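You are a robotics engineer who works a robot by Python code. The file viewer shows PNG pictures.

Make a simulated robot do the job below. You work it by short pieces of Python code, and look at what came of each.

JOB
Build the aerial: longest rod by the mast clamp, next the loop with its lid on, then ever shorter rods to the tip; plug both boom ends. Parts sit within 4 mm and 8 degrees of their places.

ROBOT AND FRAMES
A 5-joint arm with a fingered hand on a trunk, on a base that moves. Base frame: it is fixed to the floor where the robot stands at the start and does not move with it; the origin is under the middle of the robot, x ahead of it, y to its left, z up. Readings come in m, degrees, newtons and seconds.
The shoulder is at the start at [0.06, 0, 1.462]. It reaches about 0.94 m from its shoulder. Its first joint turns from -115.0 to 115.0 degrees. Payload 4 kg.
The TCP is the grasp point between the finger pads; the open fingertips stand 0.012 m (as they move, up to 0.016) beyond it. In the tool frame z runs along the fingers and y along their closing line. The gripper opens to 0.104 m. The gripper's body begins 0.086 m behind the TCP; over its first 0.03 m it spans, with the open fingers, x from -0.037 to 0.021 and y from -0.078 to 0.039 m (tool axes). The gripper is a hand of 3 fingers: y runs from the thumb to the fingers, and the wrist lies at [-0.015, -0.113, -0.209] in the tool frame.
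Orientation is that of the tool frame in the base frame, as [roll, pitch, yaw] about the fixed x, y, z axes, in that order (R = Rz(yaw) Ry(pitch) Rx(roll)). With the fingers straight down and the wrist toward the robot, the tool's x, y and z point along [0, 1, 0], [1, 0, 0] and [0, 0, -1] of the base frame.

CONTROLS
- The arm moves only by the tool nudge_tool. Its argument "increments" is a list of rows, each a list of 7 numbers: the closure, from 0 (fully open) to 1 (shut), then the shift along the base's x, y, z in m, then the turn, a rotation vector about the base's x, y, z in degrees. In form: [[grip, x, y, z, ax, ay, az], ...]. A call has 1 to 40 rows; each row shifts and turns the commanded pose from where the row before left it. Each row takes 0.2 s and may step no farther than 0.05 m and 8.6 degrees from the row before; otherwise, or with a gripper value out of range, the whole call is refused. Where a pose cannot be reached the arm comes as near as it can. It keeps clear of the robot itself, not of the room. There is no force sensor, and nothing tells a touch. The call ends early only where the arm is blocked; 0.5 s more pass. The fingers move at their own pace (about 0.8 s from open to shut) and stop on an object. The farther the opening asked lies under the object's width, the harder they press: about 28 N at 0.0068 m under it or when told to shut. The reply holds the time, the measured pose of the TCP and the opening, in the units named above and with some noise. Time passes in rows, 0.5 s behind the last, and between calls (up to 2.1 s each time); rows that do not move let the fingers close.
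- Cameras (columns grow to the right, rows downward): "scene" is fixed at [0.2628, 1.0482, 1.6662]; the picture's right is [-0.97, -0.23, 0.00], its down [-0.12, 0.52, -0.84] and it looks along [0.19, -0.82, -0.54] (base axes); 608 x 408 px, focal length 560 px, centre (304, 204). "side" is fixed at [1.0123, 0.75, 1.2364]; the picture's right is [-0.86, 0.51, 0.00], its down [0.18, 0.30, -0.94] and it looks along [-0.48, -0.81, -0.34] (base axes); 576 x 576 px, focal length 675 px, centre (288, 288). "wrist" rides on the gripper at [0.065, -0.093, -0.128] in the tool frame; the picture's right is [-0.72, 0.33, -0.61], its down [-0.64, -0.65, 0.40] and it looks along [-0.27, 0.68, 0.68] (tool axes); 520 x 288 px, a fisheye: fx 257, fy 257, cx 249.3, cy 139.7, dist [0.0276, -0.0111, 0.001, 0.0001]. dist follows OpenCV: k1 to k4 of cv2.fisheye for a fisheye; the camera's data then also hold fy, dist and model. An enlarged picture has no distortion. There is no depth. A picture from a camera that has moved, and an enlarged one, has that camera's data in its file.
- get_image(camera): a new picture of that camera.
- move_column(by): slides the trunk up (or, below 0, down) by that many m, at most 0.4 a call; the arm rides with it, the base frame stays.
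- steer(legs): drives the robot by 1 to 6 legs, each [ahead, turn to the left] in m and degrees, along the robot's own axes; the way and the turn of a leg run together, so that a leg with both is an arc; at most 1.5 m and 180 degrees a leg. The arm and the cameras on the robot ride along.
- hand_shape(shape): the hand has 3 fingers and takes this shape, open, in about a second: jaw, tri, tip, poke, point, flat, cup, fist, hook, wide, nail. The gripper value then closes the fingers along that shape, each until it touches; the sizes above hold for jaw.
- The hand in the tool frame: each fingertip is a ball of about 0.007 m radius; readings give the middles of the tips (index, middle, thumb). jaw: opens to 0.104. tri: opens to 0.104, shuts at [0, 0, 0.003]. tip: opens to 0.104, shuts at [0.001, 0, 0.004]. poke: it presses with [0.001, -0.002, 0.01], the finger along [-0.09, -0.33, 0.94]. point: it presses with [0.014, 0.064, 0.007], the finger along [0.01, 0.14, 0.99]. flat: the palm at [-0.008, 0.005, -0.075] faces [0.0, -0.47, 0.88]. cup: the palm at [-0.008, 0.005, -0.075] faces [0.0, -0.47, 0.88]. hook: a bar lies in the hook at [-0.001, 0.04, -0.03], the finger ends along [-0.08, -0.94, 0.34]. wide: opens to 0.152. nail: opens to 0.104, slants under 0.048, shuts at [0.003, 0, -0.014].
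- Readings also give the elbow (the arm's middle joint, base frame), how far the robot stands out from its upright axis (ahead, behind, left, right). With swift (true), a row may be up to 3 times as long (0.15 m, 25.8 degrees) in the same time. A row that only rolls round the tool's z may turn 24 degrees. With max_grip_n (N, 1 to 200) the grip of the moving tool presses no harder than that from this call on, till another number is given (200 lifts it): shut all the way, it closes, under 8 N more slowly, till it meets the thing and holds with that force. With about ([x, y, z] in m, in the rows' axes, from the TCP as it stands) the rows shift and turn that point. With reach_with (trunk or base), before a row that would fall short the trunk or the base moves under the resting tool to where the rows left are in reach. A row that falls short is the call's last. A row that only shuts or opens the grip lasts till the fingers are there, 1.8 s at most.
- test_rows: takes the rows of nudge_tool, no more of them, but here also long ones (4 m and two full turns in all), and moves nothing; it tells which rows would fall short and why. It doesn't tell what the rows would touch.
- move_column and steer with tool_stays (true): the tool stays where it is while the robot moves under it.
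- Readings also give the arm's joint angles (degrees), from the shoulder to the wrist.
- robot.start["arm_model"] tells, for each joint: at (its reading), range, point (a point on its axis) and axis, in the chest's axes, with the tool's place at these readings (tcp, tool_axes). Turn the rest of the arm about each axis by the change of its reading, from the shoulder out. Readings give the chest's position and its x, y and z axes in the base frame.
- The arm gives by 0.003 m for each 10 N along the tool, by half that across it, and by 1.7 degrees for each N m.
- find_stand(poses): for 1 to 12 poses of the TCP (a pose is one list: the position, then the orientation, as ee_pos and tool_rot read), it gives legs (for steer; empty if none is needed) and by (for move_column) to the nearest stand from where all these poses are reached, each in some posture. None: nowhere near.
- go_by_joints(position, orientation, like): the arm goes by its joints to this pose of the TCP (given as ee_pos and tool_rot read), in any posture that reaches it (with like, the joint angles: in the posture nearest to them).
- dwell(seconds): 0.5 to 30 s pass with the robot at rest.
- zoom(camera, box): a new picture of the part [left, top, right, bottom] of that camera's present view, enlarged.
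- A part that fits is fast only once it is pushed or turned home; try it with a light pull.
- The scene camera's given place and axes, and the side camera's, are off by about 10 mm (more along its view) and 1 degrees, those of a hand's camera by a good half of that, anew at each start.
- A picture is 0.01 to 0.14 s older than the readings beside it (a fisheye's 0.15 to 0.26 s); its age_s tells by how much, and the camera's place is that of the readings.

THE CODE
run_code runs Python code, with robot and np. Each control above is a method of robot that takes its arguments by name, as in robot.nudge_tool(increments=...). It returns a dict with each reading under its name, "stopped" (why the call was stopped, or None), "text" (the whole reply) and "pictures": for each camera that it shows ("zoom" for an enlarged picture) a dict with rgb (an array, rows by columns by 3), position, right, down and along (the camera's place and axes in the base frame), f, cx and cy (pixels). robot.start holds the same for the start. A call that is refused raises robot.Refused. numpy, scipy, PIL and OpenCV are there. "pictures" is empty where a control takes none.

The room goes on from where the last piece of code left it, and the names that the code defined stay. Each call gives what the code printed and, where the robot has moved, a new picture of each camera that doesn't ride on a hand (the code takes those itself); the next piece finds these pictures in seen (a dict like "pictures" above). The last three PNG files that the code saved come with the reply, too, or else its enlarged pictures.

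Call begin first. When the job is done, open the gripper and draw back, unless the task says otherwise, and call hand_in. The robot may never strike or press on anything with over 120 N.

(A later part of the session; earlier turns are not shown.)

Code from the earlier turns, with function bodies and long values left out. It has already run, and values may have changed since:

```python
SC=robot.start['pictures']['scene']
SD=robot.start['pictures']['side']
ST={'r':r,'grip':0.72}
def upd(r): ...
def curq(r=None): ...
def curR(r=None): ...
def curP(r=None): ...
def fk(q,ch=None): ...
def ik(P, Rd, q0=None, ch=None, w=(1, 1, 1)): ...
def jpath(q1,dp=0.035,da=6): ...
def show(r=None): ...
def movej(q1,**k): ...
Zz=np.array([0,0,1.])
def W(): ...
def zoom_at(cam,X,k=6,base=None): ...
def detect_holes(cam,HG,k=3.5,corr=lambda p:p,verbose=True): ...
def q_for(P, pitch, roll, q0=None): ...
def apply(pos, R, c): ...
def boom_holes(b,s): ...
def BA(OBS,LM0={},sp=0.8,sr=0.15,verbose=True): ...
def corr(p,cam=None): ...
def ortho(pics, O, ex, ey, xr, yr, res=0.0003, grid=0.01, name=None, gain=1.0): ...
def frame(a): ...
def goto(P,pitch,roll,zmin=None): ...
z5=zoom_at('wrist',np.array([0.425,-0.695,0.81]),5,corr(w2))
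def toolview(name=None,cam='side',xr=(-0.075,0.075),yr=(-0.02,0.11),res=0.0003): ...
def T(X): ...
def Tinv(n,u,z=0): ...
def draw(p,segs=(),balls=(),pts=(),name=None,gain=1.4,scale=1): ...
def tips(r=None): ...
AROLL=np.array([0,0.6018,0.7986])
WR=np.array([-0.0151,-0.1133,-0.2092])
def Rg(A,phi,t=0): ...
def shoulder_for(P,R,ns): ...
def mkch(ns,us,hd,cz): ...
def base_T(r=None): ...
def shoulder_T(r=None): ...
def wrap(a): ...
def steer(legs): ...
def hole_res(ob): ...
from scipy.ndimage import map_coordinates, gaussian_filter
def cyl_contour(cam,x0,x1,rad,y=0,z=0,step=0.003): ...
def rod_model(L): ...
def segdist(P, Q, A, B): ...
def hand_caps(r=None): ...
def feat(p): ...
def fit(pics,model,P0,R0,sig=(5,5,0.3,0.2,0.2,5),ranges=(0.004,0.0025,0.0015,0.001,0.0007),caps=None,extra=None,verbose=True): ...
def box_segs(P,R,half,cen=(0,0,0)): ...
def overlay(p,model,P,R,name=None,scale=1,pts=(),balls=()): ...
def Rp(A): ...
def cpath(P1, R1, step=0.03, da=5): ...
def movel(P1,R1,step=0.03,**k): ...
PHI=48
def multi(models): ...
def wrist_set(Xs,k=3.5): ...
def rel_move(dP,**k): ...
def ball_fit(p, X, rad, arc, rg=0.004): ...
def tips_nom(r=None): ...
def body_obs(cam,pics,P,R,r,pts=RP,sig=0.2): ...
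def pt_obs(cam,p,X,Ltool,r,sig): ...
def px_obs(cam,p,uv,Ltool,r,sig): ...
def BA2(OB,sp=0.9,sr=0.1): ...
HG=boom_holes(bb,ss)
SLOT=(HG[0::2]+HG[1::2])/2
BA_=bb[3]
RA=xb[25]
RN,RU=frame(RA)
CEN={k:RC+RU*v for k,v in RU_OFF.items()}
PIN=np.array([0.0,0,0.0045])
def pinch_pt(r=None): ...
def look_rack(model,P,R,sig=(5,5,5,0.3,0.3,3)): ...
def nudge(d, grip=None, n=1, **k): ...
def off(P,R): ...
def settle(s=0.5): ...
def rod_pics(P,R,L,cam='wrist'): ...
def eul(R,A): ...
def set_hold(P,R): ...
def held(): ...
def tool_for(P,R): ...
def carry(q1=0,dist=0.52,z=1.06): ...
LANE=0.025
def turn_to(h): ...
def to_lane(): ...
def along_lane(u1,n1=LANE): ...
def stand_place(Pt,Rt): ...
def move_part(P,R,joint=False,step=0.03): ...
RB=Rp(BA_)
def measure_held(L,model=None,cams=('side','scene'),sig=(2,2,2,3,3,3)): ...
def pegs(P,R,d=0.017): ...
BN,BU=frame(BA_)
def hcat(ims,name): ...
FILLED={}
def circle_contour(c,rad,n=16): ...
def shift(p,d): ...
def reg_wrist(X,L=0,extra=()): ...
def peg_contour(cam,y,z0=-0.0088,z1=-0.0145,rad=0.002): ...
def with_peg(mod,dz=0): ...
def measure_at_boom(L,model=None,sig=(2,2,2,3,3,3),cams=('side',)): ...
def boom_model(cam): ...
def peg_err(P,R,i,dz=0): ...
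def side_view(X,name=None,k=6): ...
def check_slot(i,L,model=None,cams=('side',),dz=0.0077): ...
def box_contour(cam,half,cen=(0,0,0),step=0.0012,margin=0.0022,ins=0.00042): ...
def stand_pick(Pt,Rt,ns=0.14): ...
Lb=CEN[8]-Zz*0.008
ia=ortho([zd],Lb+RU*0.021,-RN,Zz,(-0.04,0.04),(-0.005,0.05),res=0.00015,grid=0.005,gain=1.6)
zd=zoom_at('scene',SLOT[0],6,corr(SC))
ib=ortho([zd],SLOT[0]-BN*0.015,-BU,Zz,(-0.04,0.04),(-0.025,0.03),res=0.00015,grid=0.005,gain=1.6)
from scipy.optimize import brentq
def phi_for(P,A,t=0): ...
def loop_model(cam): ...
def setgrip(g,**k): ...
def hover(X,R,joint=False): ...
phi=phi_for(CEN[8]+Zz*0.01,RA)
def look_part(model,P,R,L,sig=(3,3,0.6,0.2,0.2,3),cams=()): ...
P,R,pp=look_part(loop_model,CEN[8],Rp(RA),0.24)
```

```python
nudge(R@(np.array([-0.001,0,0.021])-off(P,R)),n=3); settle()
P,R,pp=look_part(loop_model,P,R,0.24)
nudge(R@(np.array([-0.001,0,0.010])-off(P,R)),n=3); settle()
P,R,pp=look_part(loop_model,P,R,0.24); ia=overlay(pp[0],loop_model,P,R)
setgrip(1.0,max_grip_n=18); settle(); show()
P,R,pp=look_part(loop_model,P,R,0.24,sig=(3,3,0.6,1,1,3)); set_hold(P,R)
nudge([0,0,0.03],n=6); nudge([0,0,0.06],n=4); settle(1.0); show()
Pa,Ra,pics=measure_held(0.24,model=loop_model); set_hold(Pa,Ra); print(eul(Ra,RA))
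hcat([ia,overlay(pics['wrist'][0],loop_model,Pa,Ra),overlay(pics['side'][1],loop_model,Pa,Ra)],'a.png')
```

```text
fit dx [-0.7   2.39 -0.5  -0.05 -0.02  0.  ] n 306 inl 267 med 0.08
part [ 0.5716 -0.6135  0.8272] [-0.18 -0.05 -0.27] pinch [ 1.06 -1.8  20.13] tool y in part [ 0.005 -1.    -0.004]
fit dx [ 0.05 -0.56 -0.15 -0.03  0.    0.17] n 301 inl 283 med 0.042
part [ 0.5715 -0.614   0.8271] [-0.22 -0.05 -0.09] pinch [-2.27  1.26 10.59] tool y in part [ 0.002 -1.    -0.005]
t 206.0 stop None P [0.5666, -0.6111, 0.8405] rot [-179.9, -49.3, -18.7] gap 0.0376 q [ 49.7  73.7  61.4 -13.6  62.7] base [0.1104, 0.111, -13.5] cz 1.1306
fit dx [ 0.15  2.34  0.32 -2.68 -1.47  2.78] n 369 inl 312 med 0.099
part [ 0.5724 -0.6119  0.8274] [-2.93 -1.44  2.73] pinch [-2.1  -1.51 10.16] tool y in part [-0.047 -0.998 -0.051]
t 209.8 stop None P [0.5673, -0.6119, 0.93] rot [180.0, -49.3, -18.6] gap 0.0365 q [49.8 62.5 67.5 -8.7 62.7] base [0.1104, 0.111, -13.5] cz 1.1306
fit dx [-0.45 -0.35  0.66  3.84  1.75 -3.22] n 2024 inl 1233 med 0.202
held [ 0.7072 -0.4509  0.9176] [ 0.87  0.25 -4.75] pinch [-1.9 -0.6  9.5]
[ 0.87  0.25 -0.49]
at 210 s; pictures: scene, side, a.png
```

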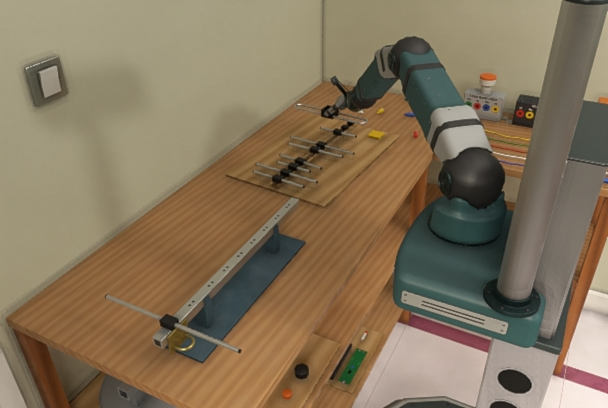

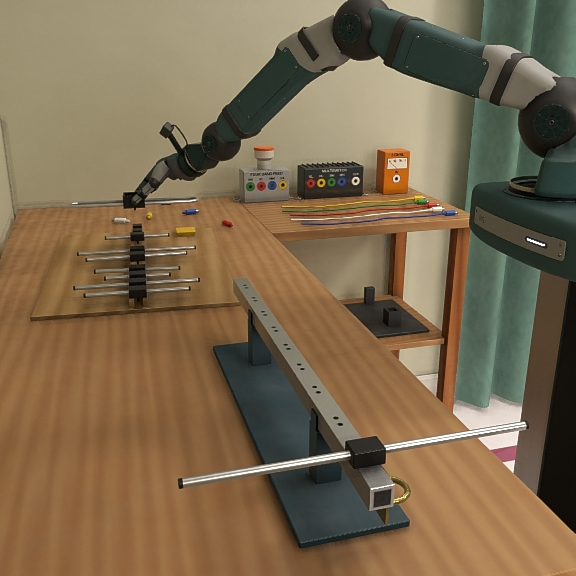

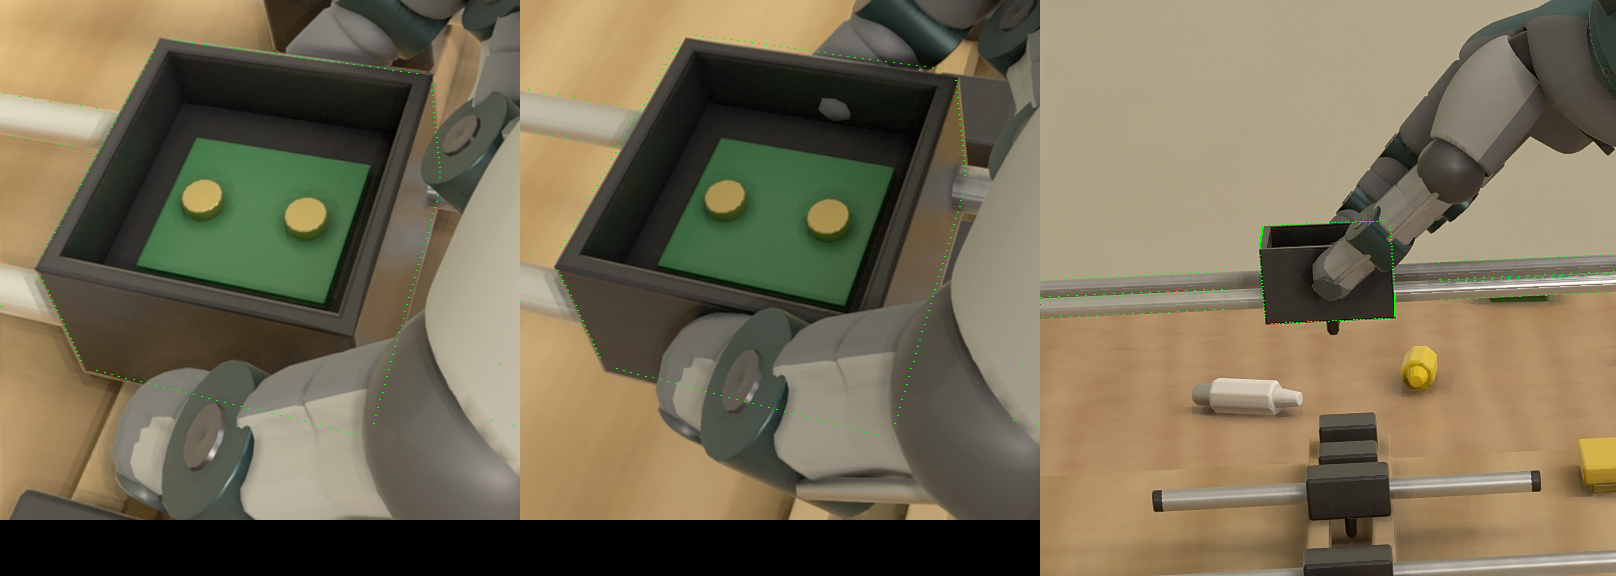

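```python
def along_lane(u1,n1=LANE):
    for it in range(3):
        n,u,h=base_T(); dn,du=n1-n,u1-u
        if abs(du)<0.008: return
        sg=1 if du<0 else -1
        if abs(du)>0.15 or abs(wrap(h+90))>10:
            hd=np.degrees(np.arctan2(sg*du,sg*dn)); hd=np.clip(hd,-96,-84)
            if abs(wrap(hd-h))>0.8: turn_to(hd)
        n,u,h=base_T(); d=(u1-u)/np.sin(np.radians(h))
        if abs(d)>0.65: d*=0.6
        steer([[d,0]])
def bring(i,L,model=None):
    Pt,Rt=tool_for(SLOT[i]+Zz*0.008,RB)
    carry(); stand_place(Pt,Rt)
    q=curq(); q[0]=-44; movej(q,da=5)
    move_part(SLOT[i]+Zz*0.11,RB,joint=True); move_part(SLOT[i]+Zz*0.045,RB); settle(1.0)
    Pa,Ra,pics=measure_at_boom(L,model=model); 
    move_part(SLOT[i]+Zz*0.022,RB,step=0.01); settle(1.0); show()
    Pa,Ra,pics=measure_at_boom(L,model=model); print('pegs',peg_err(Pa,Ra,i)*1000)
    return Pa,Ra,pics
def two(pics,P,R,name='a.png',pts=()):
    m=ST['m']; hcat([overlay(pics['wrist'][0],m,P,R),overlay(pics['side'][len(pics['side'])//2],m,P,R,pts=pts)],name)
mL=with_peg(loop_model)
Pa,Ra,pics=bring(1,.27,mL); two(pics,Pa,Ra,pts=list(HG[2:4])+pegs(Pa,Ra))
```

```text
t 216.5 stop None P [0.6825, 0.0159, 1.0601] rot [179.9, -49.7, 31.3] gap 0.0362 q [ -0.3   9.2 137.4 -25.5  63.1] base [0.1104, 0.111, -13.5] cz 1.1306
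want shoulder [0.025  0.9394] 0.5365093560051419
steer [[-0.056, 0.0]] -> [0.026  0.1366 0.53  ] None t 217.9
steer [[0.0, -90.465]] -> [  0.0256   0.1365 -90.67  ] None t 222.0
steer [[-0.518, 0.0]] -> [  0.0312   0.6605 -90.97  ] None t 225.2
steer [[0.0, 2.016]] -> [  0.0309   0.6607 -88.57  ] None t 226.1
steer [[-0.339, 0.0]] -> [  0.022    1.0046 -88.97  ] None t 228.1
shoulder [0.023  0.9446 1.1318] wanted [0.023  0.9413]
orientation left over [-0.03  0.05 -0.1 ]
orientation left over [-0.09  0.16 -0.31]
fit dx [ 0.23 -0.44  0.3  -0.   -0.    0.  ] n 124 inl 109 med 0.04
wrist shift [-0.23  0.43 -0.3 ]
fit dx [-0.41  0.04  1.27 -1.17  1.41  1.06] n 632 inl 488 med 0.084
held [0.5826 0.4509 0.9364] [-1.12  1.36  0.91] pinch [-1.7 -0.8  8.2]
orientation left over [-0.09  0.15 -0.29]
t 237.8 stop None P [0.6721, 0.2935, 0.9258] rot [-179.8, -50.7, -15.0] gap 0.0365 q [-44.1  52.8  89.8 -22.2  63.9] base [0.273, 0.9635, -103.4] cz 1.1309
fit dx [ 1.   -0.35  0.56 -0.    0.    0.01] n 284 inl 196 med 0.11
wrist shift [-1.01  0.35 -0.57]
fit dx [ 1.07 -0.9  -0.43  0.17 -0.06  0.04] n 630 inl 479 med 0.1
held [0.583  0.4519 0.9138] [0.01 0.19 0.11] pinch [-2.8  0.1  8.6]
pegs [-0.1329  1.5151  4.2508]
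at 238 s; pictures: scene, side, a.png
```

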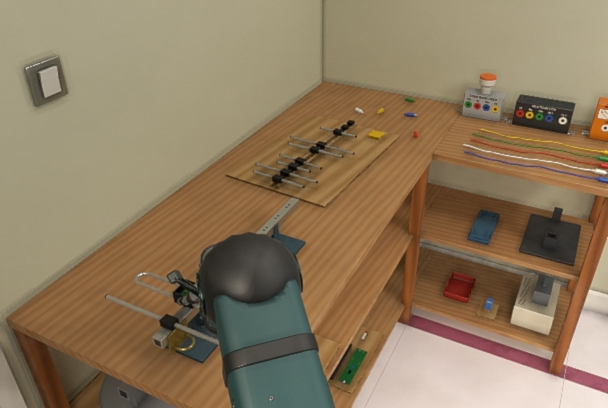

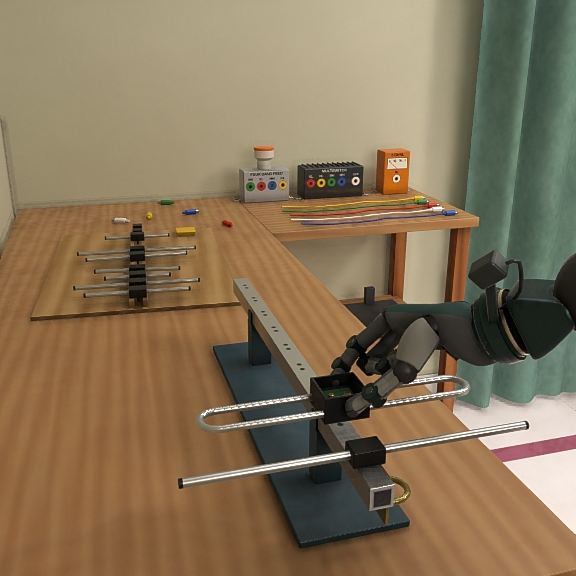

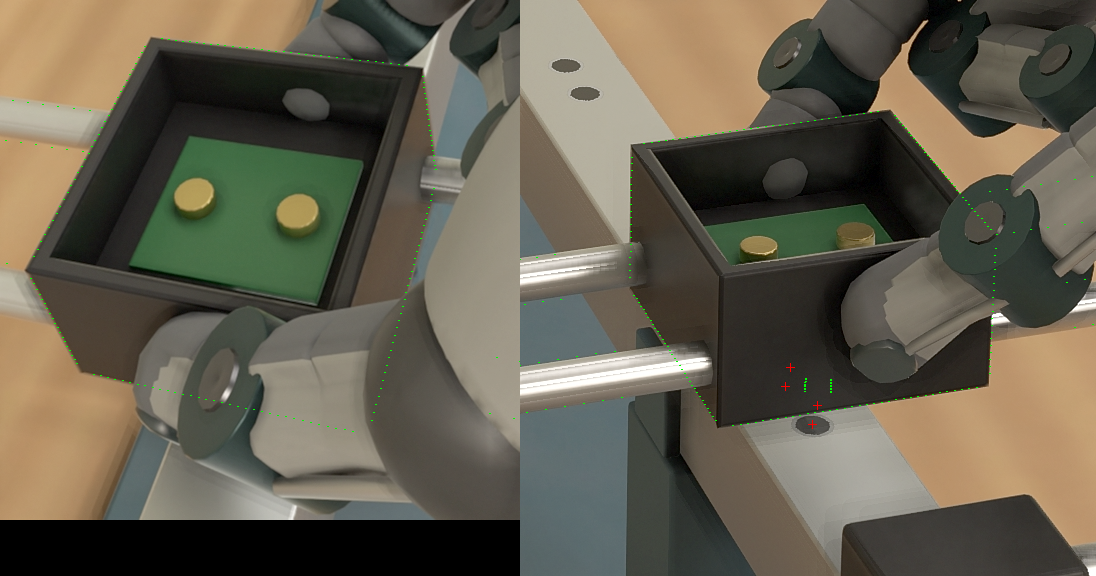

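```python
def insert(i,L,model,Pa,Ra):
    e=peg_err(Pa,Ra,i)
    for it in range(3):
        nudge(Tinv(-e[0],-e[1],0.0018-e[2]),n=2); settle(0.7)
        Pa,Ra,pics=measure_at_boom(L,model=model); e=peg_err(Pa,Ra,i); print('PEGS',e*1000)
        if np.hypot(e[0],e[1])<0.0009: break
    nudge(Tinv(-e[0]*0.7,-e[1]*0.7,-0.0035-e[2]),n=4); settle(0.7)
    Pa,Ra,pics=measure_at_boom(L,model=model); e=peg_err(Pa,Ra,i); print('PEGS in',e*1000)
    if e[2]>-0.0018: print('NOT IN'); return Pa,Ra,pics,False
    nudge(Tinv(-e[0]*0.5,-e[1]*0.5,-0.0093-0.0025-e[2]),n=6); settle(0.7); show()
    Pa,Ra,pics=measure_at_boom(L,model=model); e=peg_err(Pa,Ra,i); print('PEGS home',e*1000)
    return Pa,Ra,pics,e[2]<-0.0083
Pa,Ra,pics,ok=insert(1,.27,loop_model,Pa,Ra); two(pics,Pa,Ra); print(ok)
```

```text
fit dx [-0.6  -0.78 -0.13 -0.    0.    0.  ] n 260 inl 199 med 0.073
wrist shift [0.59 0.78 0.13]
fit dx [-0.93  1.35 -0.67 -0.04  0.1  -0.13] n 661 inl 505 med 0.105
held [0.5831 0.4503 0.9119] [-0.04  0.29 -0.02] pinch [-1.8 -1.2  9.3]
PEGS [-0.0488 -0.1649  2.3756]
fit dx [ 1.47 -0.39 -0.36 -0.    0.    0.02] n 354 inl 234 med 0.142
wrist shift [-1.49  0.39  0.35]
fit dx [ 1.43 -1.46 -0.66  0.02  1.66  0.2 ] n 628 inl 474 med 0.104
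held [0.5834 0.4499 0.9049] [-0.01  1.94  0.18] pinch [-3.6  0.2  9.8]
PEGS in [-0.2398 -0.5192 -4.552 ]
t 243.4 stop None P [0.672, 0.2907, 0.9121] rot [-179.8, -50.7, -15.0] gap 0.0365 q [-44.1  54.8  88.8 -23.1  63.9] base [0.273, 0.9634, -103.4] cz 1.1309
fit dx [ 0.45 -0.35  1.46 -0.    0.    0.  ] n 403 inl 285 med 0.107
wrist shift [-0.46  0.35 -1.47]
fit dx [-1.6   1.18  2.13 -0.   -1.4  -0.09] n 643 inl 482 med 0.091
held [0.5831 0.4503 0.9   ] [-0.01  0.54  0.09] pinch [-1.8 -0.9  7.8]
PEGS home [-0.1189 -0.1639 -9.5039]
True
at 243 s; pictures: scene, side, a.png
```

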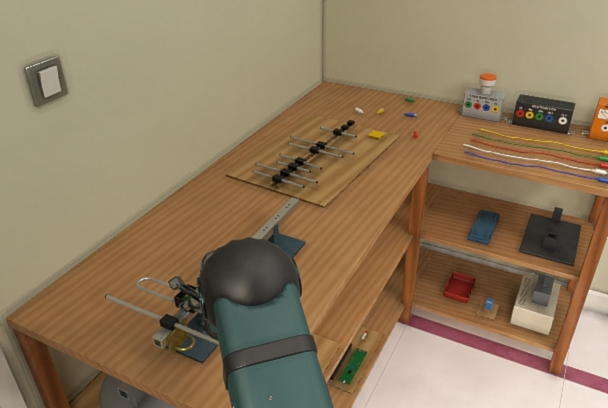

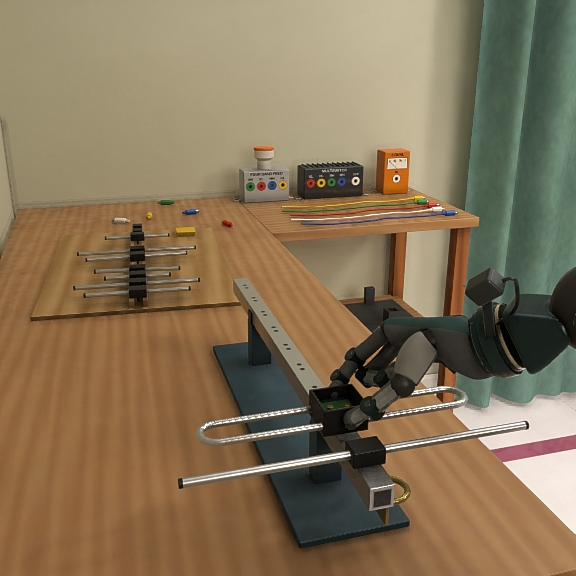

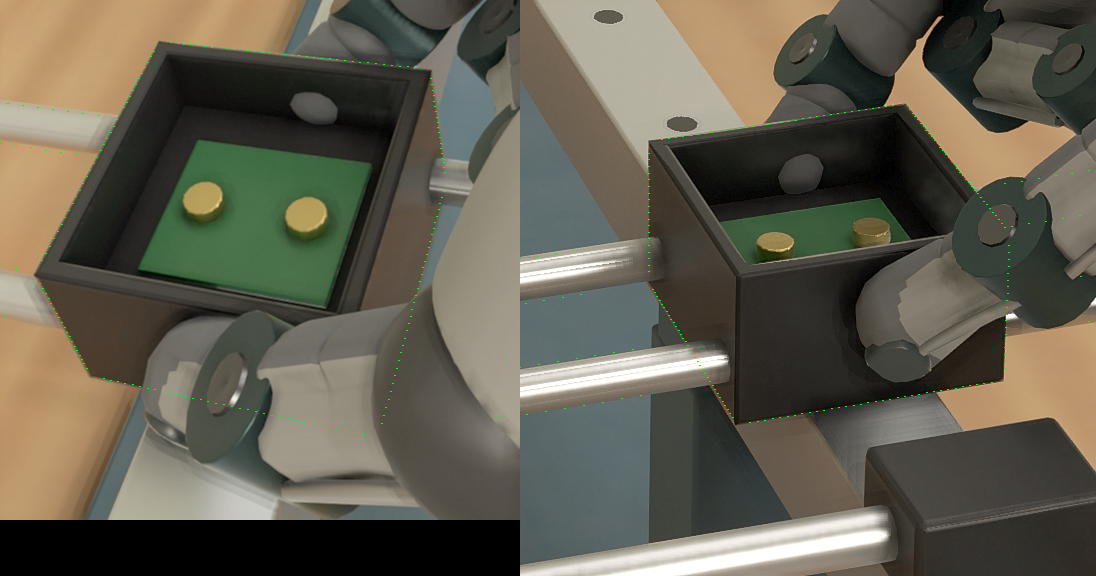

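```python
def pull_release(i,L,model,open_to,extra=0.002):
    nudge([0,0,-extra],n=2); settle(0.5); z0=curP()[2]
    nudge([0,0,extra+0.002],n=2)
    setgrip(1.0,max_grip_n=3); 
    nudge([0,0,0.0055],n=5); settle(0.8); print('hand rose',round((curP()[2]-z0)*1000,1))
    Pa,Ra,pp=check_slot(i,L,model); dz=(Pa-SLOT[i])[2]-0.0077
    ia=overlay(pp[len(pp)//2],model,SLOT[i]+Zz*0.0077,RB)
    if dz>0.0012: print('CAME UP'); ia.save('a.png'); return False
    setgrip(open_to); nudge([0,0,0.06],n=4); settle(0.6); show()
    Pa,Ra,pp=check_slot(i,L,model); hcat([ia,overlay(pp[len(pp)//2],model,SLOT[i]+Zz*0.0077,RB)],'a.png')
    FILLED[i]=model; return True
pull_release(1,.27,loop_model,0.5)
# lid measurement with the fixed cameras
LID0=np.array([0.4256,-0.692,0.818])
zs_=zoom_at('side',LID0,8,corr(SD)); zc_=zoom_at('scene',LID0,8,corr(SC))
def lid_model(cam,h=0.007):
    P,D,Nv=box_contour(cam,(0.022,0.022,h/2),(0,0,-h/2),ins=0.0003)
    return np.array(P),np.array(D),np.array(Nv),np.array([3]*len(P))
hcat([ortho([z5],np.array([0.4256,-0.692,0.8198]),RN,RU,(-0.035,0.035),(-0.035,0.035),res=0.00015,grid=0.005),ortho([zc_],np.array([0.4256,-0.692,0.8198]),RN,RU,(-0.035,0.035),(-0.035,0.035),res=0.00015,grid=0.005),ortho([zs_],np.array([0.4256,-0.692,0.8198])+RU*0.022,-RN,Zz,(-0.035,0.035),(-0.025,0.025),res=0.00015,grid=0.005)],'b.png')
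```

```text
hand rose 7.1
fit dx [-0.21 -0.27  0.14  0.12  0.35 -0.27] n 317 inl 251 med 0.083
slot 2 off [-0.21 -0.27  0.14] [ 0.12  0.35 -0.27]
t 251.0 stop None P [0.6726, 0.2907, 0.9795] rot [-179.9, -50.8, -15.0] gap 0.0527 q [-44.1  46.6  91.2 -17.4  63.9] base [0.273, 0.9635, -103.4] cz 1.1301
fit dx [-0.26 -0.43  0.07 -0.01  0.32 -0.18] n 421 inl 338 med 0.062
slot 2 off [-0.26 -0.43  0.07] [-0.01  0.32 -0.18]
at 251 s; pictures: scene, side, a.png, b.png
```

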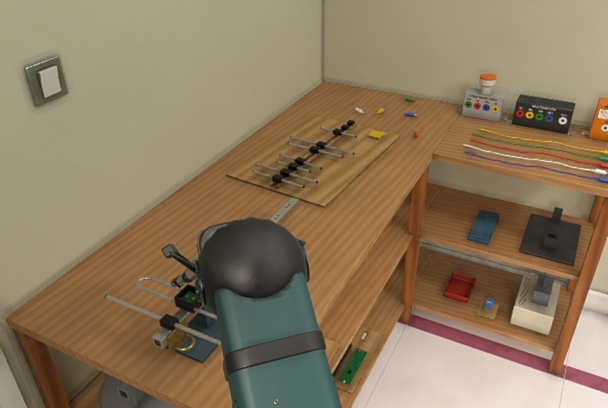

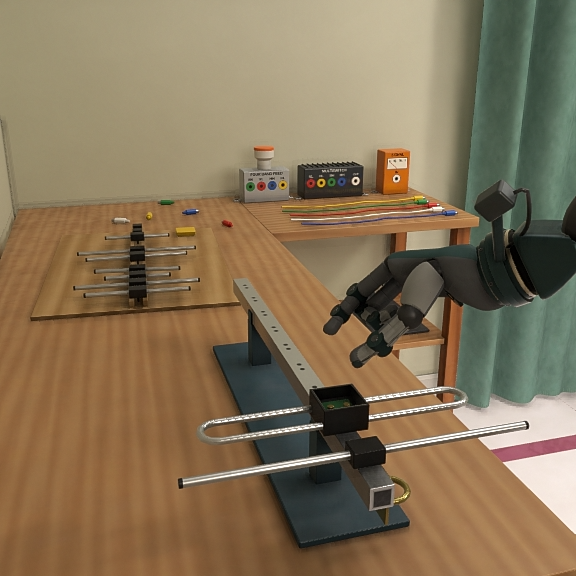

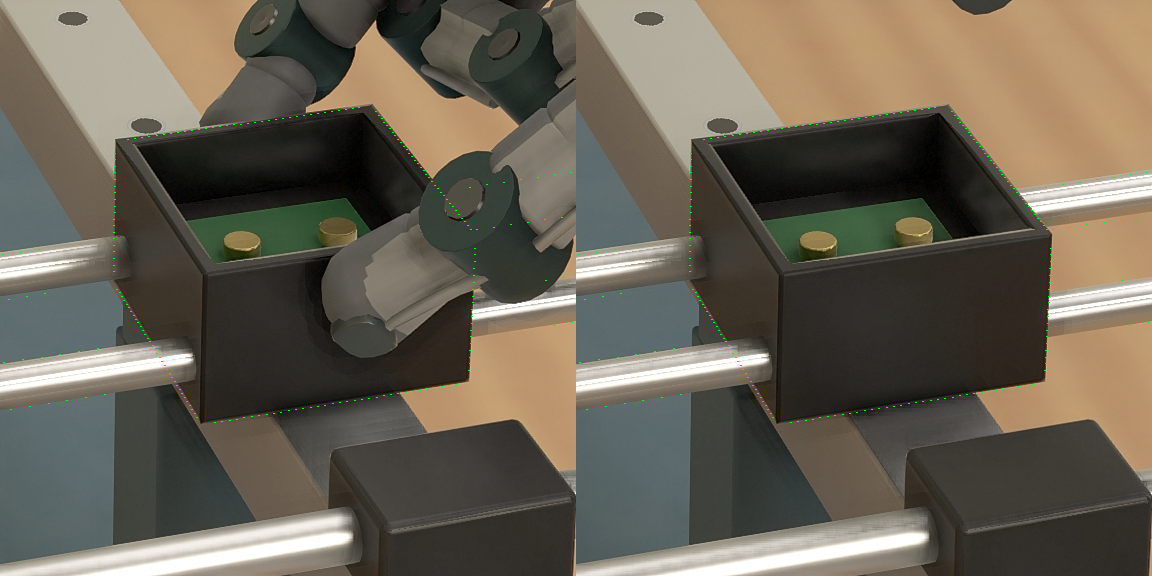

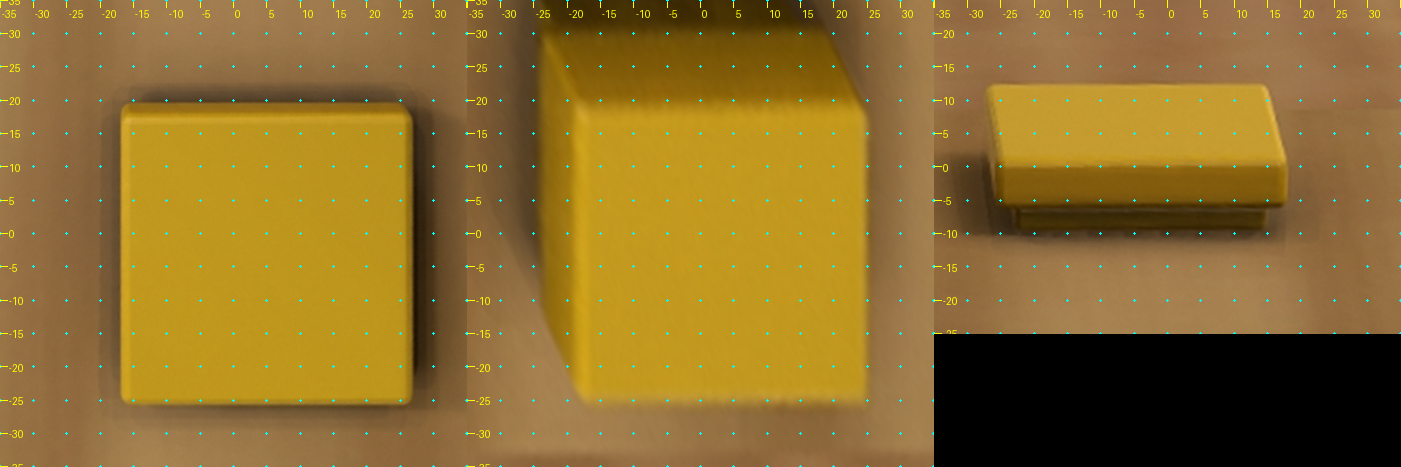

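```python
LID=np.array([0.4256,-0.692,0.819])+RN*0.004-RU*0.003
def lid_model(cam,h=0.006):
    P,D,Nv=box_contour(cam,(0.022,0.022,h/2),(0,0,-h/2),ins=0.0003)
    return np.array(P),np.array(D),np.array(Nv),np.array([4]*len(P))
_feat=feat
def feat(p):
    if 'F' not in p:
        im=p['rgb'].astype(np.float32); g=im.mean(2)
        F=np.stack([np.log(g+15),3.0*(im[...,0]-im[...,2])/(g+25)/2],0)
        p['F']=np.stack([gaussian_filter(f,1.0) for f in F])
    return p['F']
def yellowF(p):
    p=dict(corr(p)); im=p['rgb'].astype(np.float32); y=(im[...,1]-im[...,2])/(im[...,1]+im[...,2]+12)
    p['F']=np.stack([gaussian_filter(y*2,1.0),0*y]); return p
def lid_model(cam,h=0.006):
    P,D,Nv=box_contour(cam,(0.022,0.022,h/2),(0,0,-h/2),ins=0.0003)
    return np.array(P),np.array(D),np.array(Nv),np.array([3]*len(P))
nudge([0,0,0.04],n=2); carry()
stand_pick(LID-Zz*0.003,Rg(RA,47),ns=0.11)
setgrip(0.50)
phi=phi_for(LID,RA); print(phi)
hover(LID+Zz*0.14,Rg(RA,phi),joint=True); print(hover(LID+Zz*0.025,Rg(RA,phi))); settle(); show()
def look_lid(P,R,sig=(3,3,0.5,0.2,0.2,3),cams=(),d=0):
    w=corr(W()); pics=[yellowF(shift(zoom_at('wrist',P,4,w),d))]+[yellowF(zoom_at(c,P,6,corr({'side':SD,'scene':SC}[c]))) for c in cams]
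    P,R=fit(pics,lid_model,P,R,sig=sig,caps=hand_caps()); print('lid',P,T(P),eul(R,RA),'pinch',(off(P-d,R)*1000).round(2),'tool y in part',(R.T@curR()[:,1]).round(3))
    return P,R,pics
P,R,pp=look_lid(LID,Rp(RA))
zd=zoom_at('side',LID+Zz*0.01,6,corr(SD))
hcat([overlay(pp[0],lid_model,P,R),overlay(zd,lid_model,P,R)],'a.png')
```

```text
t 256.8 stop None P [0.183, 0.3961, 1.0603] rot [-179.7, -50.9, -58.8] gap 0.0526 q [ -0.5   9.1 138.2 -26.9  64.1] base [0.273, 0.9635, -103.4] cz 1.1301
want shoulder [ 0.11   -0.0555] 0.504568966767881
steer [[0.0, -0.896]] -> [  0.0226   1.0027 -89.87  ] None t 257.4
steer [[0.635, 0.0]] -> [  0.031    0.3592 -88.87  ] None t 261.1
steer [[0.0, -1.952]] -> [  0.0306   0.3589 -90.77  ] None t 261.8
steer [[0.414, 0.0]] -> [  0.024   -0.0519 -90.67  ] None t 264.6
steer [[0.0, 90.67]] -> [ 0.0245 -0.0501  0.03  ] None t 268.8
steer [[0.026, 0.0]] -> [ 0.0486 -0.0489  0.23  ] None t 270.1
shoulder [ 0.1086 -0.0487  1.1296]
45.98102312083329
[ 0.0411 -0.0872  0.1427]
t 277.3 stop None P [0.4256, -0.693, 0.8482] rot [180.0, -45.9, -18.4] gap 0.0526 q [ 50.5  58.1  94.  -28.3  59.7] base [0.0376, -0.0642, -14.2] cz 1.1296
fit dx [-1.04 -0.65  0.    0.    0.    0.1 ] n 60 inl 60 med 0.024
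lid [ 0.4272 -0.6964  0.819 ] [ 0.5873 -0.568   0.819 ] [0.  0.  0.1] pinch [ 0.59  2.71 26.07] tool y in part [ 0.002 -1.     0.   ]
at 277 s; pictures: scene, side, a.png
```

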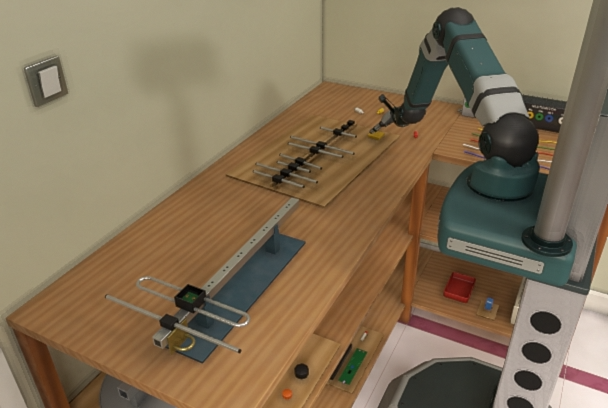

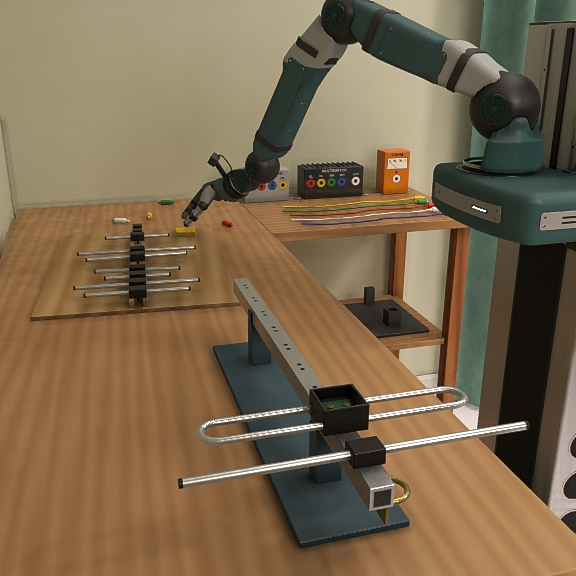

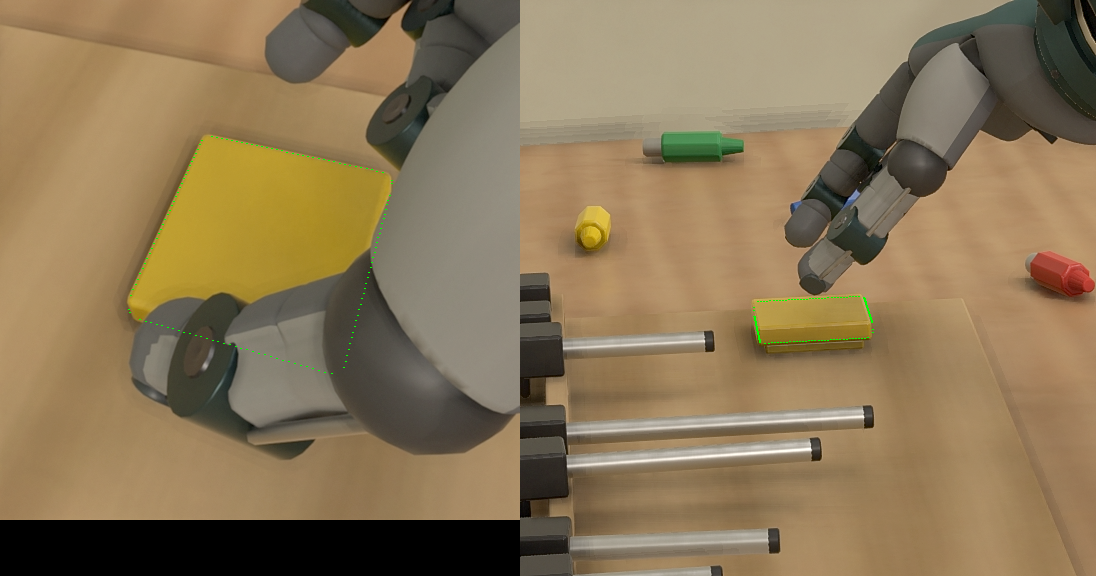

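```python
nudge(R@(np.array([0,0,0.002])-off(P,R)),n=4); settle(0.7); show()
P,R,pp=look_lid(P,R)
def lid_side():
    zd=zoom_at('side',LID,8,corr(SD)); return ortho([zd],LID+RU*0.033,-RN,Zz,(-0.04,0.04),(-0.02,0.045),res=0.000125,grid=0.005)
hcat([overlay(pp[0],lid_model,P,R),lid_side()],'a.png')
```

```text
t 279.3 stop None P [0.4224, -0.6952, 0.8256] rot [179.8, -45.7, -18.3] gap 0.0526 q [ 50.7  61.4  92.  -29.7  59.6] base [0.0376, -0.0642, -14.2] cz 1.1296
fit dx [ 0.86 -0.63  0.16 -0.02  0.01  0.1 ] n 79 inl 74 med 0.037
lid [ 0.4279 -0.6973  0.8192] [ 0.5881 -0.5687  0.8192] [-0.02  0.01  0.2 ] pinch [-2.62  0.23  3.29] tool y in part [-0.    -1.     0.002]
at 279 s; pictures: scene, side, a.png
```

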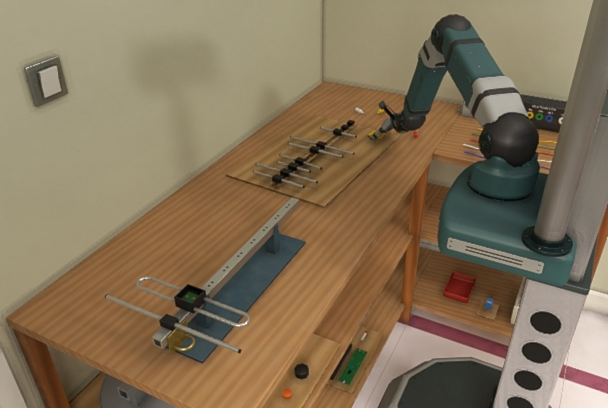

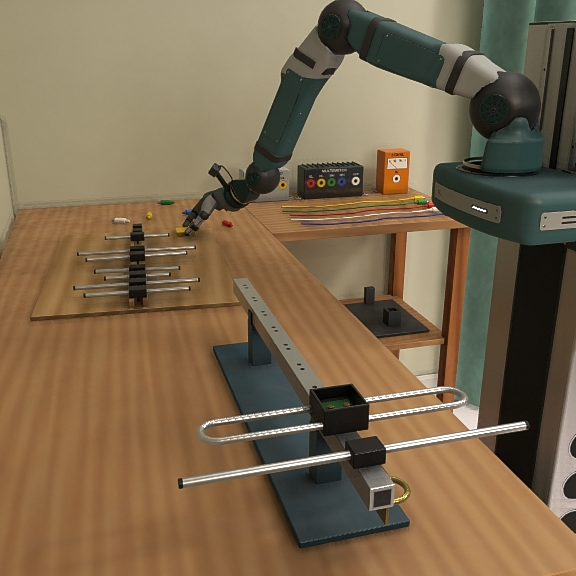

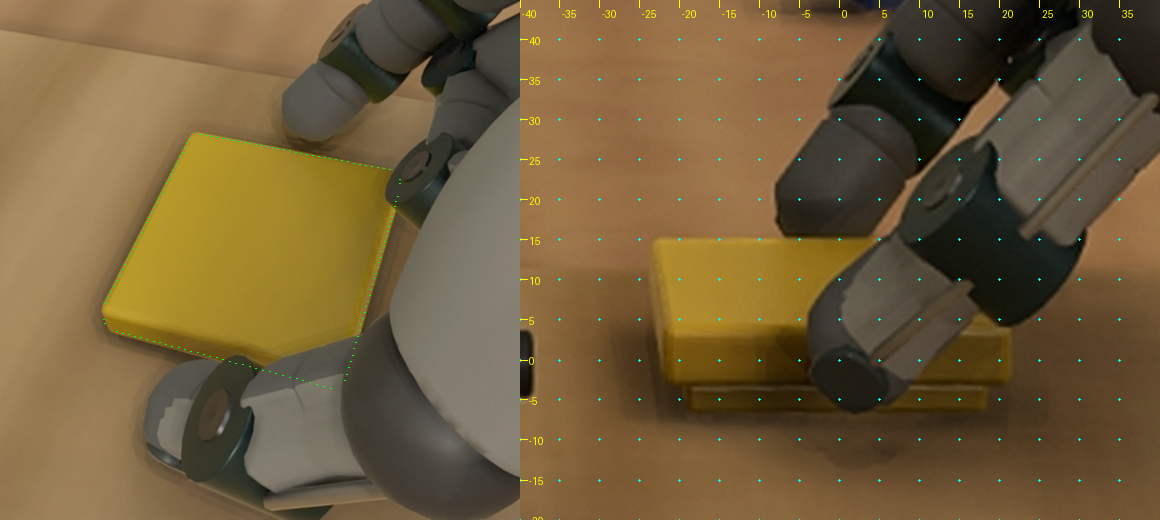

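```python
nudge(RN*0.0025-Zz*0.005,n=4); settle(0.7); show()
P,R,pp=look_lid(P,R); ia=lid_side()
setgrip(1.0,max_grip_n=10); settle(0.6); show(); ib=lid_side()
hcat([ia,ib],'b.png')
P,R,pp=look_lid(P,R,sig=(3,3,0.6,2,2,3)); set_hold(P,R)
nudge([0,0,0.024],n=5); settle(0.8); show()
P,R=held(); P,R,pp=look_lid(P,R,sig=(2,2,2,4,4,4),cams=('side','scene')); set_hold(P,R)
hcat([overlay(p,lid_model,P,R) for p in pp],'a.png')
```

```text
t 281.2 stop None P [0.4259, -0.6953, 0.8204] rot [179.9, -45.7, -18.5] gap 0.0517 q [ 50.6  62.3  91.3 -29.7  59.7] base [0.0376, -0.0642, -14.2] cz 1.1296
fit dx [ 0.58 -0.72  0.23 -0.04 -0.   -0.09] n 79 inl 73 med 0.049
lid [ 0.4282 -0.6981  0.8194] [ 0.5887 -0.5694  0.8194] [-0.06  0.01  0.12] pinch [ 0.15  1.96 -2.13] tool y in part [-0.001 -1.     0.   ]
t 283.1 stop None P [0.4255, -0.6969, 0.82] rot [179.9, -45.8, -18.4] gap 0.0407 q [ 50.6  62.4  91.1 -29.7  59.6] base [0.0376, -0.0642, -14.2] cz 1.1296
fit dx [-0.39  1.39  0.12 -1.22  0.66 -0.36] n 65 inl 60 med 0.035
lid [ 0.4283 -0.6967  0.8195] [ 0.5884 -0.568   0.8195] [-1.28  0.66 -0.25] pinch [ 0.71 -1.01 -2.66] tool y in part [ 0.007 -1.    -0.021]
t 285.4 stop None P [0.4268, -0.6979, 0.8429] rot [179.9, -45.8, -18.4] gap 0.0387 q [ 50.6  58.9  92.9 -28.1  59.6] base [0.0376, -0.0642, -14.2] cz 1.1296
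fit dx [-2.25  0.67  0.4   0.72 -0.74  1.1 ] n 181 inl 114 med 0.176
lid [ 0.4277 -0.6963  0.8428] [ 0.5877 -0.5678  0.8428] [-0.55 -0.06  0.86] pinch [ 2.89 -1.77 -3.08] tool y in part [-0.012 -1.    -0.008]
at 285 s; pictures: scene, side, b.png, a.png
```

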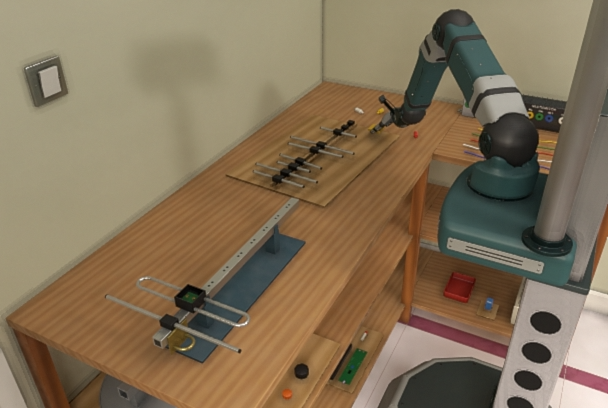

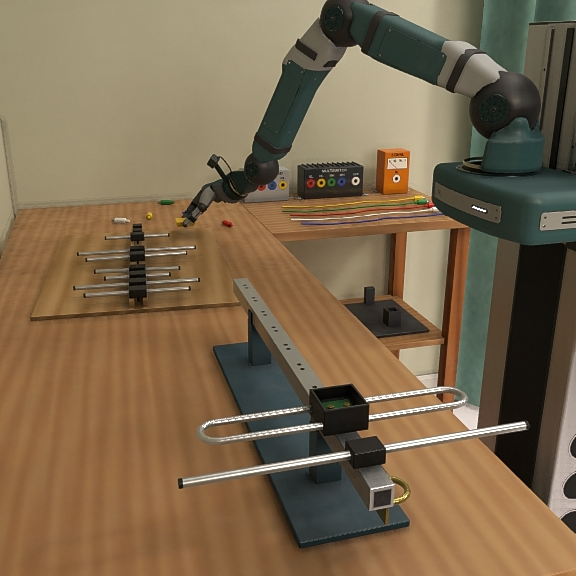

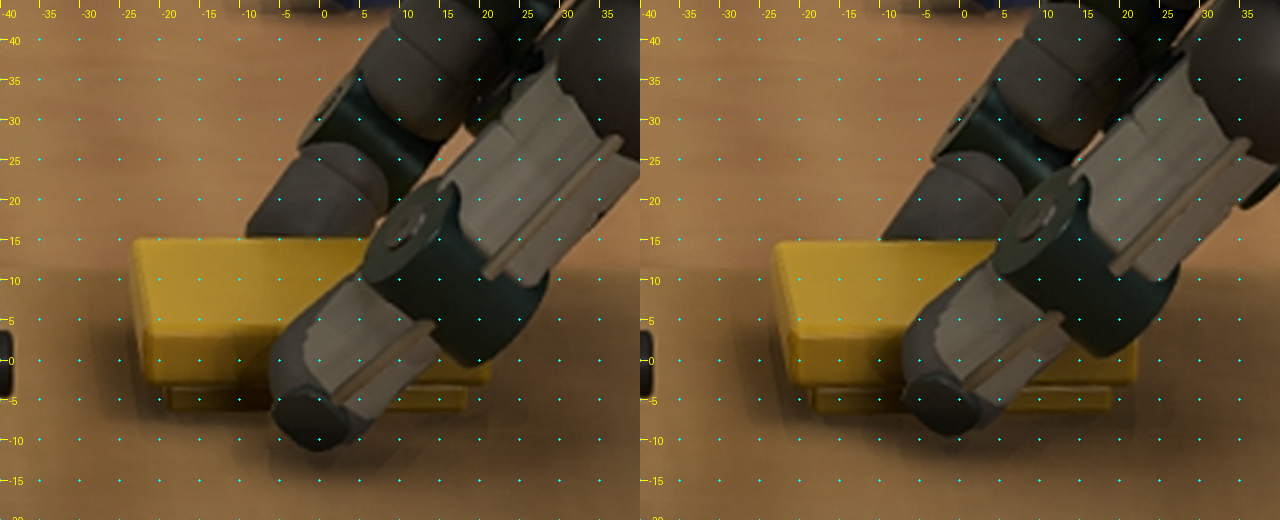

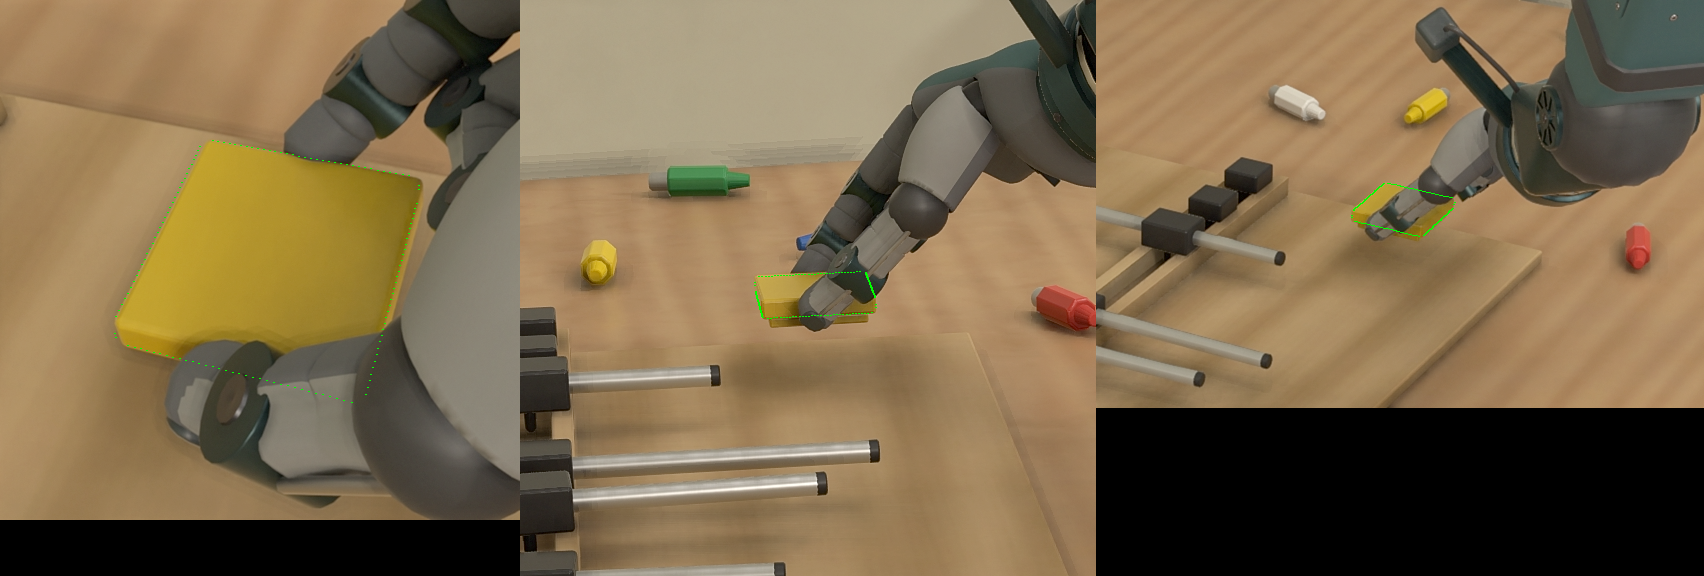

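```python
nudge([0,0,0.07],n=4)
LIDT=SLOT[1]+Zz*0.0317
Pt,Rt=tool_for(LIDT,RB); carry(); stand_place(Pt,Rt)
q=curq(); q[0]=-44; movej(q,da=5)
move_part(LIDT+Zz*0.09,RB,joint=True); move_part(LIDT+Zz*0.03,RB); settle(1.0)
def measure_lid():
    P,R=held(); d=reg_wrist(P,.27)
    P,R,pp=look_lid(P+d,R,sig=(2,2,2,3,3,3),cams=('side',),d=d); set_hold(P-d,R)
    e=T(P-R[:,2]*0.011-(LIDT-Zz*0.006)); print('LID spigot bottom vs rim',(e*1000).round(2),eul(R,BA_)); return P,R,pp,e
P,R,pp,e=measure_lid()
move_part(LIDT+Zz*0.010,RB,step=0.01); settle(1.0); show()
P,R,pp,e=measure_lid(); hcat([overlay(p,lid_model,P,R) for p in pp],'a.png')
```

```text
t 292.3 stop None P [0.6055, -0.1664, 1.061] rot [179.8, -46.0, 32.4] gap 0.0389 q [ -0.1   8.4 135.5 -20.3  59.8] base [0.0376, -0.0642, -14.2] cz 1.1296
want shoulder [0.025  0.9883] 0.5831753845909281
steer [[-0.024, 0.0]] -> [ 0.0262 -0.051   0.53  ] None t 293.5
steer [[0.0, -90.466]] -> [  0.0258  -0.051  -89.67  ] None t 298.4
steer [[-0.66, 0.0]] -> [  0.0212   0.6204 -89.67  ] None t 302.7
steer [[0.0, -0.845]] -> [  0.0212   0.6203 -90.47  ] None t 304.1
steer [[-0.428, 0.0]] -> [  0.0228   1.0494 -90.47  ] None t 307.4
shoulder [0.0223 0.9894 1.1299] wanted [0.0223 0.9911]
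orientation left over [ 0.02 -0.04  0.07]
orientation left over [-0.01  0.01 -0.02]
fit dx [ 0.8  -0.14 -0.09 -0.01 -0.    0.03] n 168 inl 126 med 0.117
wrist shift [-0.84  0.13  0.08]
fit dx [ 2.76  1.1  -0.57  0.11  1.37 -0.37] n 146 inl 116 med 0.124
lid [0.6784 0.2909 0.9541] [0.5845 0.4508 0.9541] [-0.17  1.2   4.07] pinch [ 0.2  -2.88 -2.5 ] tool y in part [-0.005 -1.    -0.007]
LID spigot bottom vs rim [ 1.25  0.37 24.94] [-0.17  1.2  -0.19]
orientation left over [-0.27  0.49 -0.85]
t 316.9 stop None P [0.6735, 0.2891, 0.9354] rot [-179.9, -46.6, -15.3] gap 0.0405 q [-43.4  55.7  78.9 -11.2  60.3] base [0.2814, 1.0124, -104.9] cz 1.1299
fit dx [ 2.39  0.44 -0.03 -0.    0.    0.02] n 270 inl 175 med 0.166
wrist shift [-2.41 -0.44  0.03]
fit dx [ 1.41 -0.12 -0.02 -0.33  0.02 -0.41] n 144 inl 123 med 0.1
lid [0.6761 0.2908 0.9348] [0.5823 0.4501 0.9348] [-0.65  0.52  3.32] pinch [-1.19 -2.76 -2.49] tool y in part [ 0.002 -1.    -0.012]
LID spigot bottom vs rim [-0.82 -0.45  5.58] [-0.65  0.52 -0.94]
at 317 s; pictures: scene, side, a.png
```

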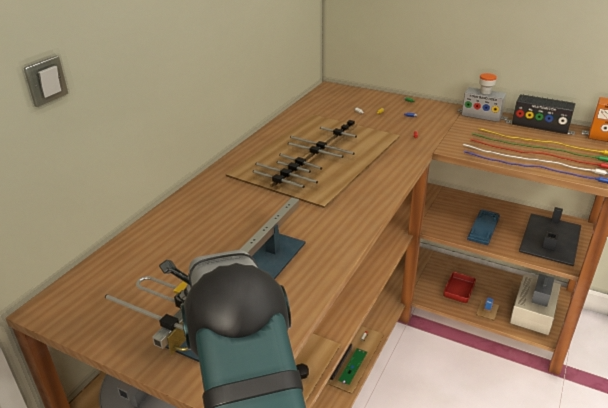

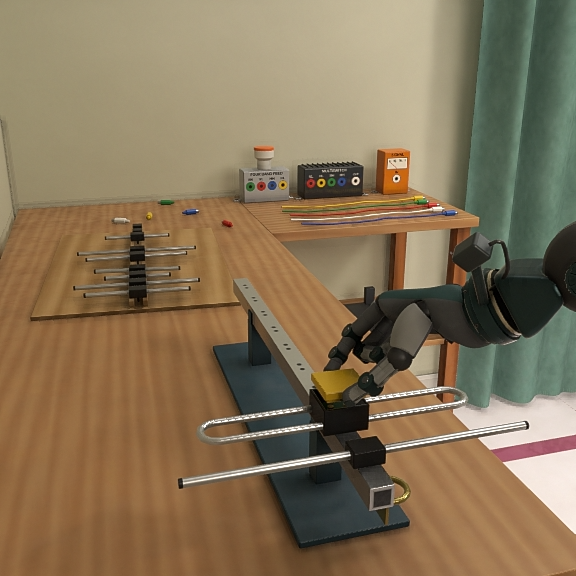

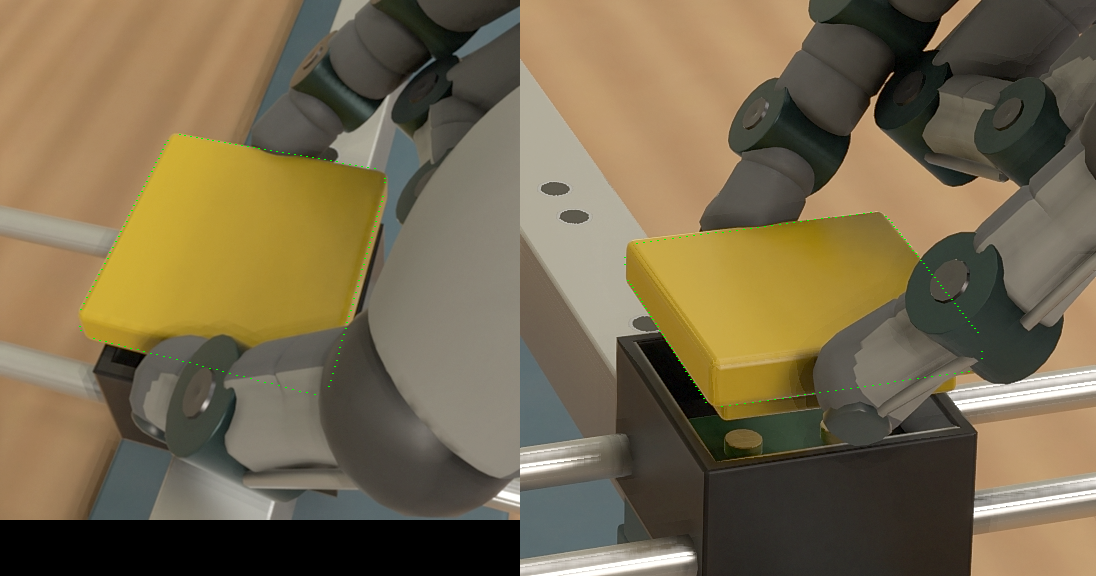

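```python
for it in range(2):
    nudge(Tinv(-e[0],-e[1],0.0015-e[2]),n=3); settle(0.7)
    P,R,pp,e=measure_lid()
    if np.hypot(e[0],e[1])<0.0007: break
nudge(Tinv(-e[0]*0.7,-e[1]*0.7,-0.0035-e[2]),n=4); settle(0.7); show()
P,R,pp,e=measure_lid(); hcat([overlay(p,lid_model,P,R) for p in pp],'a.png')
```

```text
fit dx [-0.79 -0.17  0.28  0.    0.   -0.  ] n 240 inl 172 med 0.068
wrist shift [ 0.79  0.17 -0.28]
fit dx [-2.67 -0.85  0.87 -0.15  0.28 -0.12] n 148 inl 117 med 0.098
lid [0.6766 0.2913 0.93  ] [0.5827 0.4507 0.93  ] [-0.73  0.79  3.17] pinch [ 1.5  -1.9  -3.36] tool y in part [ 0.004 -1.    -0.015]
LID spigot bottom vs rim [-0.54  0.12  0.79] [-0.73  0.79 -1.09]
t 320.7 stop None P [0.6736, 0.2885, 0.925] rot [-179.9, -46.6, -15.3] gap 0.0395 q [-43.4  56.9  78.5 -12.   60.3] base [0.2814, 1.0124, -104.9] cz 1.1299
fit dx [ 0.85 -0.21 -0.47  0.    0.    0.01] n 300 inl 203 med 0.122
wrist shift [-0.87  0.21  0.47]
fit dx [ 1.88  1.01 -0.22 -0.21  0.22  0.42] n 153 inl 114 med 0.123
lid [0.6772 0.2908 0.9255] [0.5833 0.4504 0.9255] [-1.    1.02  3.61] pinch [-0.39 -2.89 -3.16] tool y in part [-0.003 -1.    -0.019]
LID spigot bottom vs rim [ 0.1  -0.24 -3.72] [-1.    1.02 -0.65]
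at 321 s; pictures: scene, side, a.png
```

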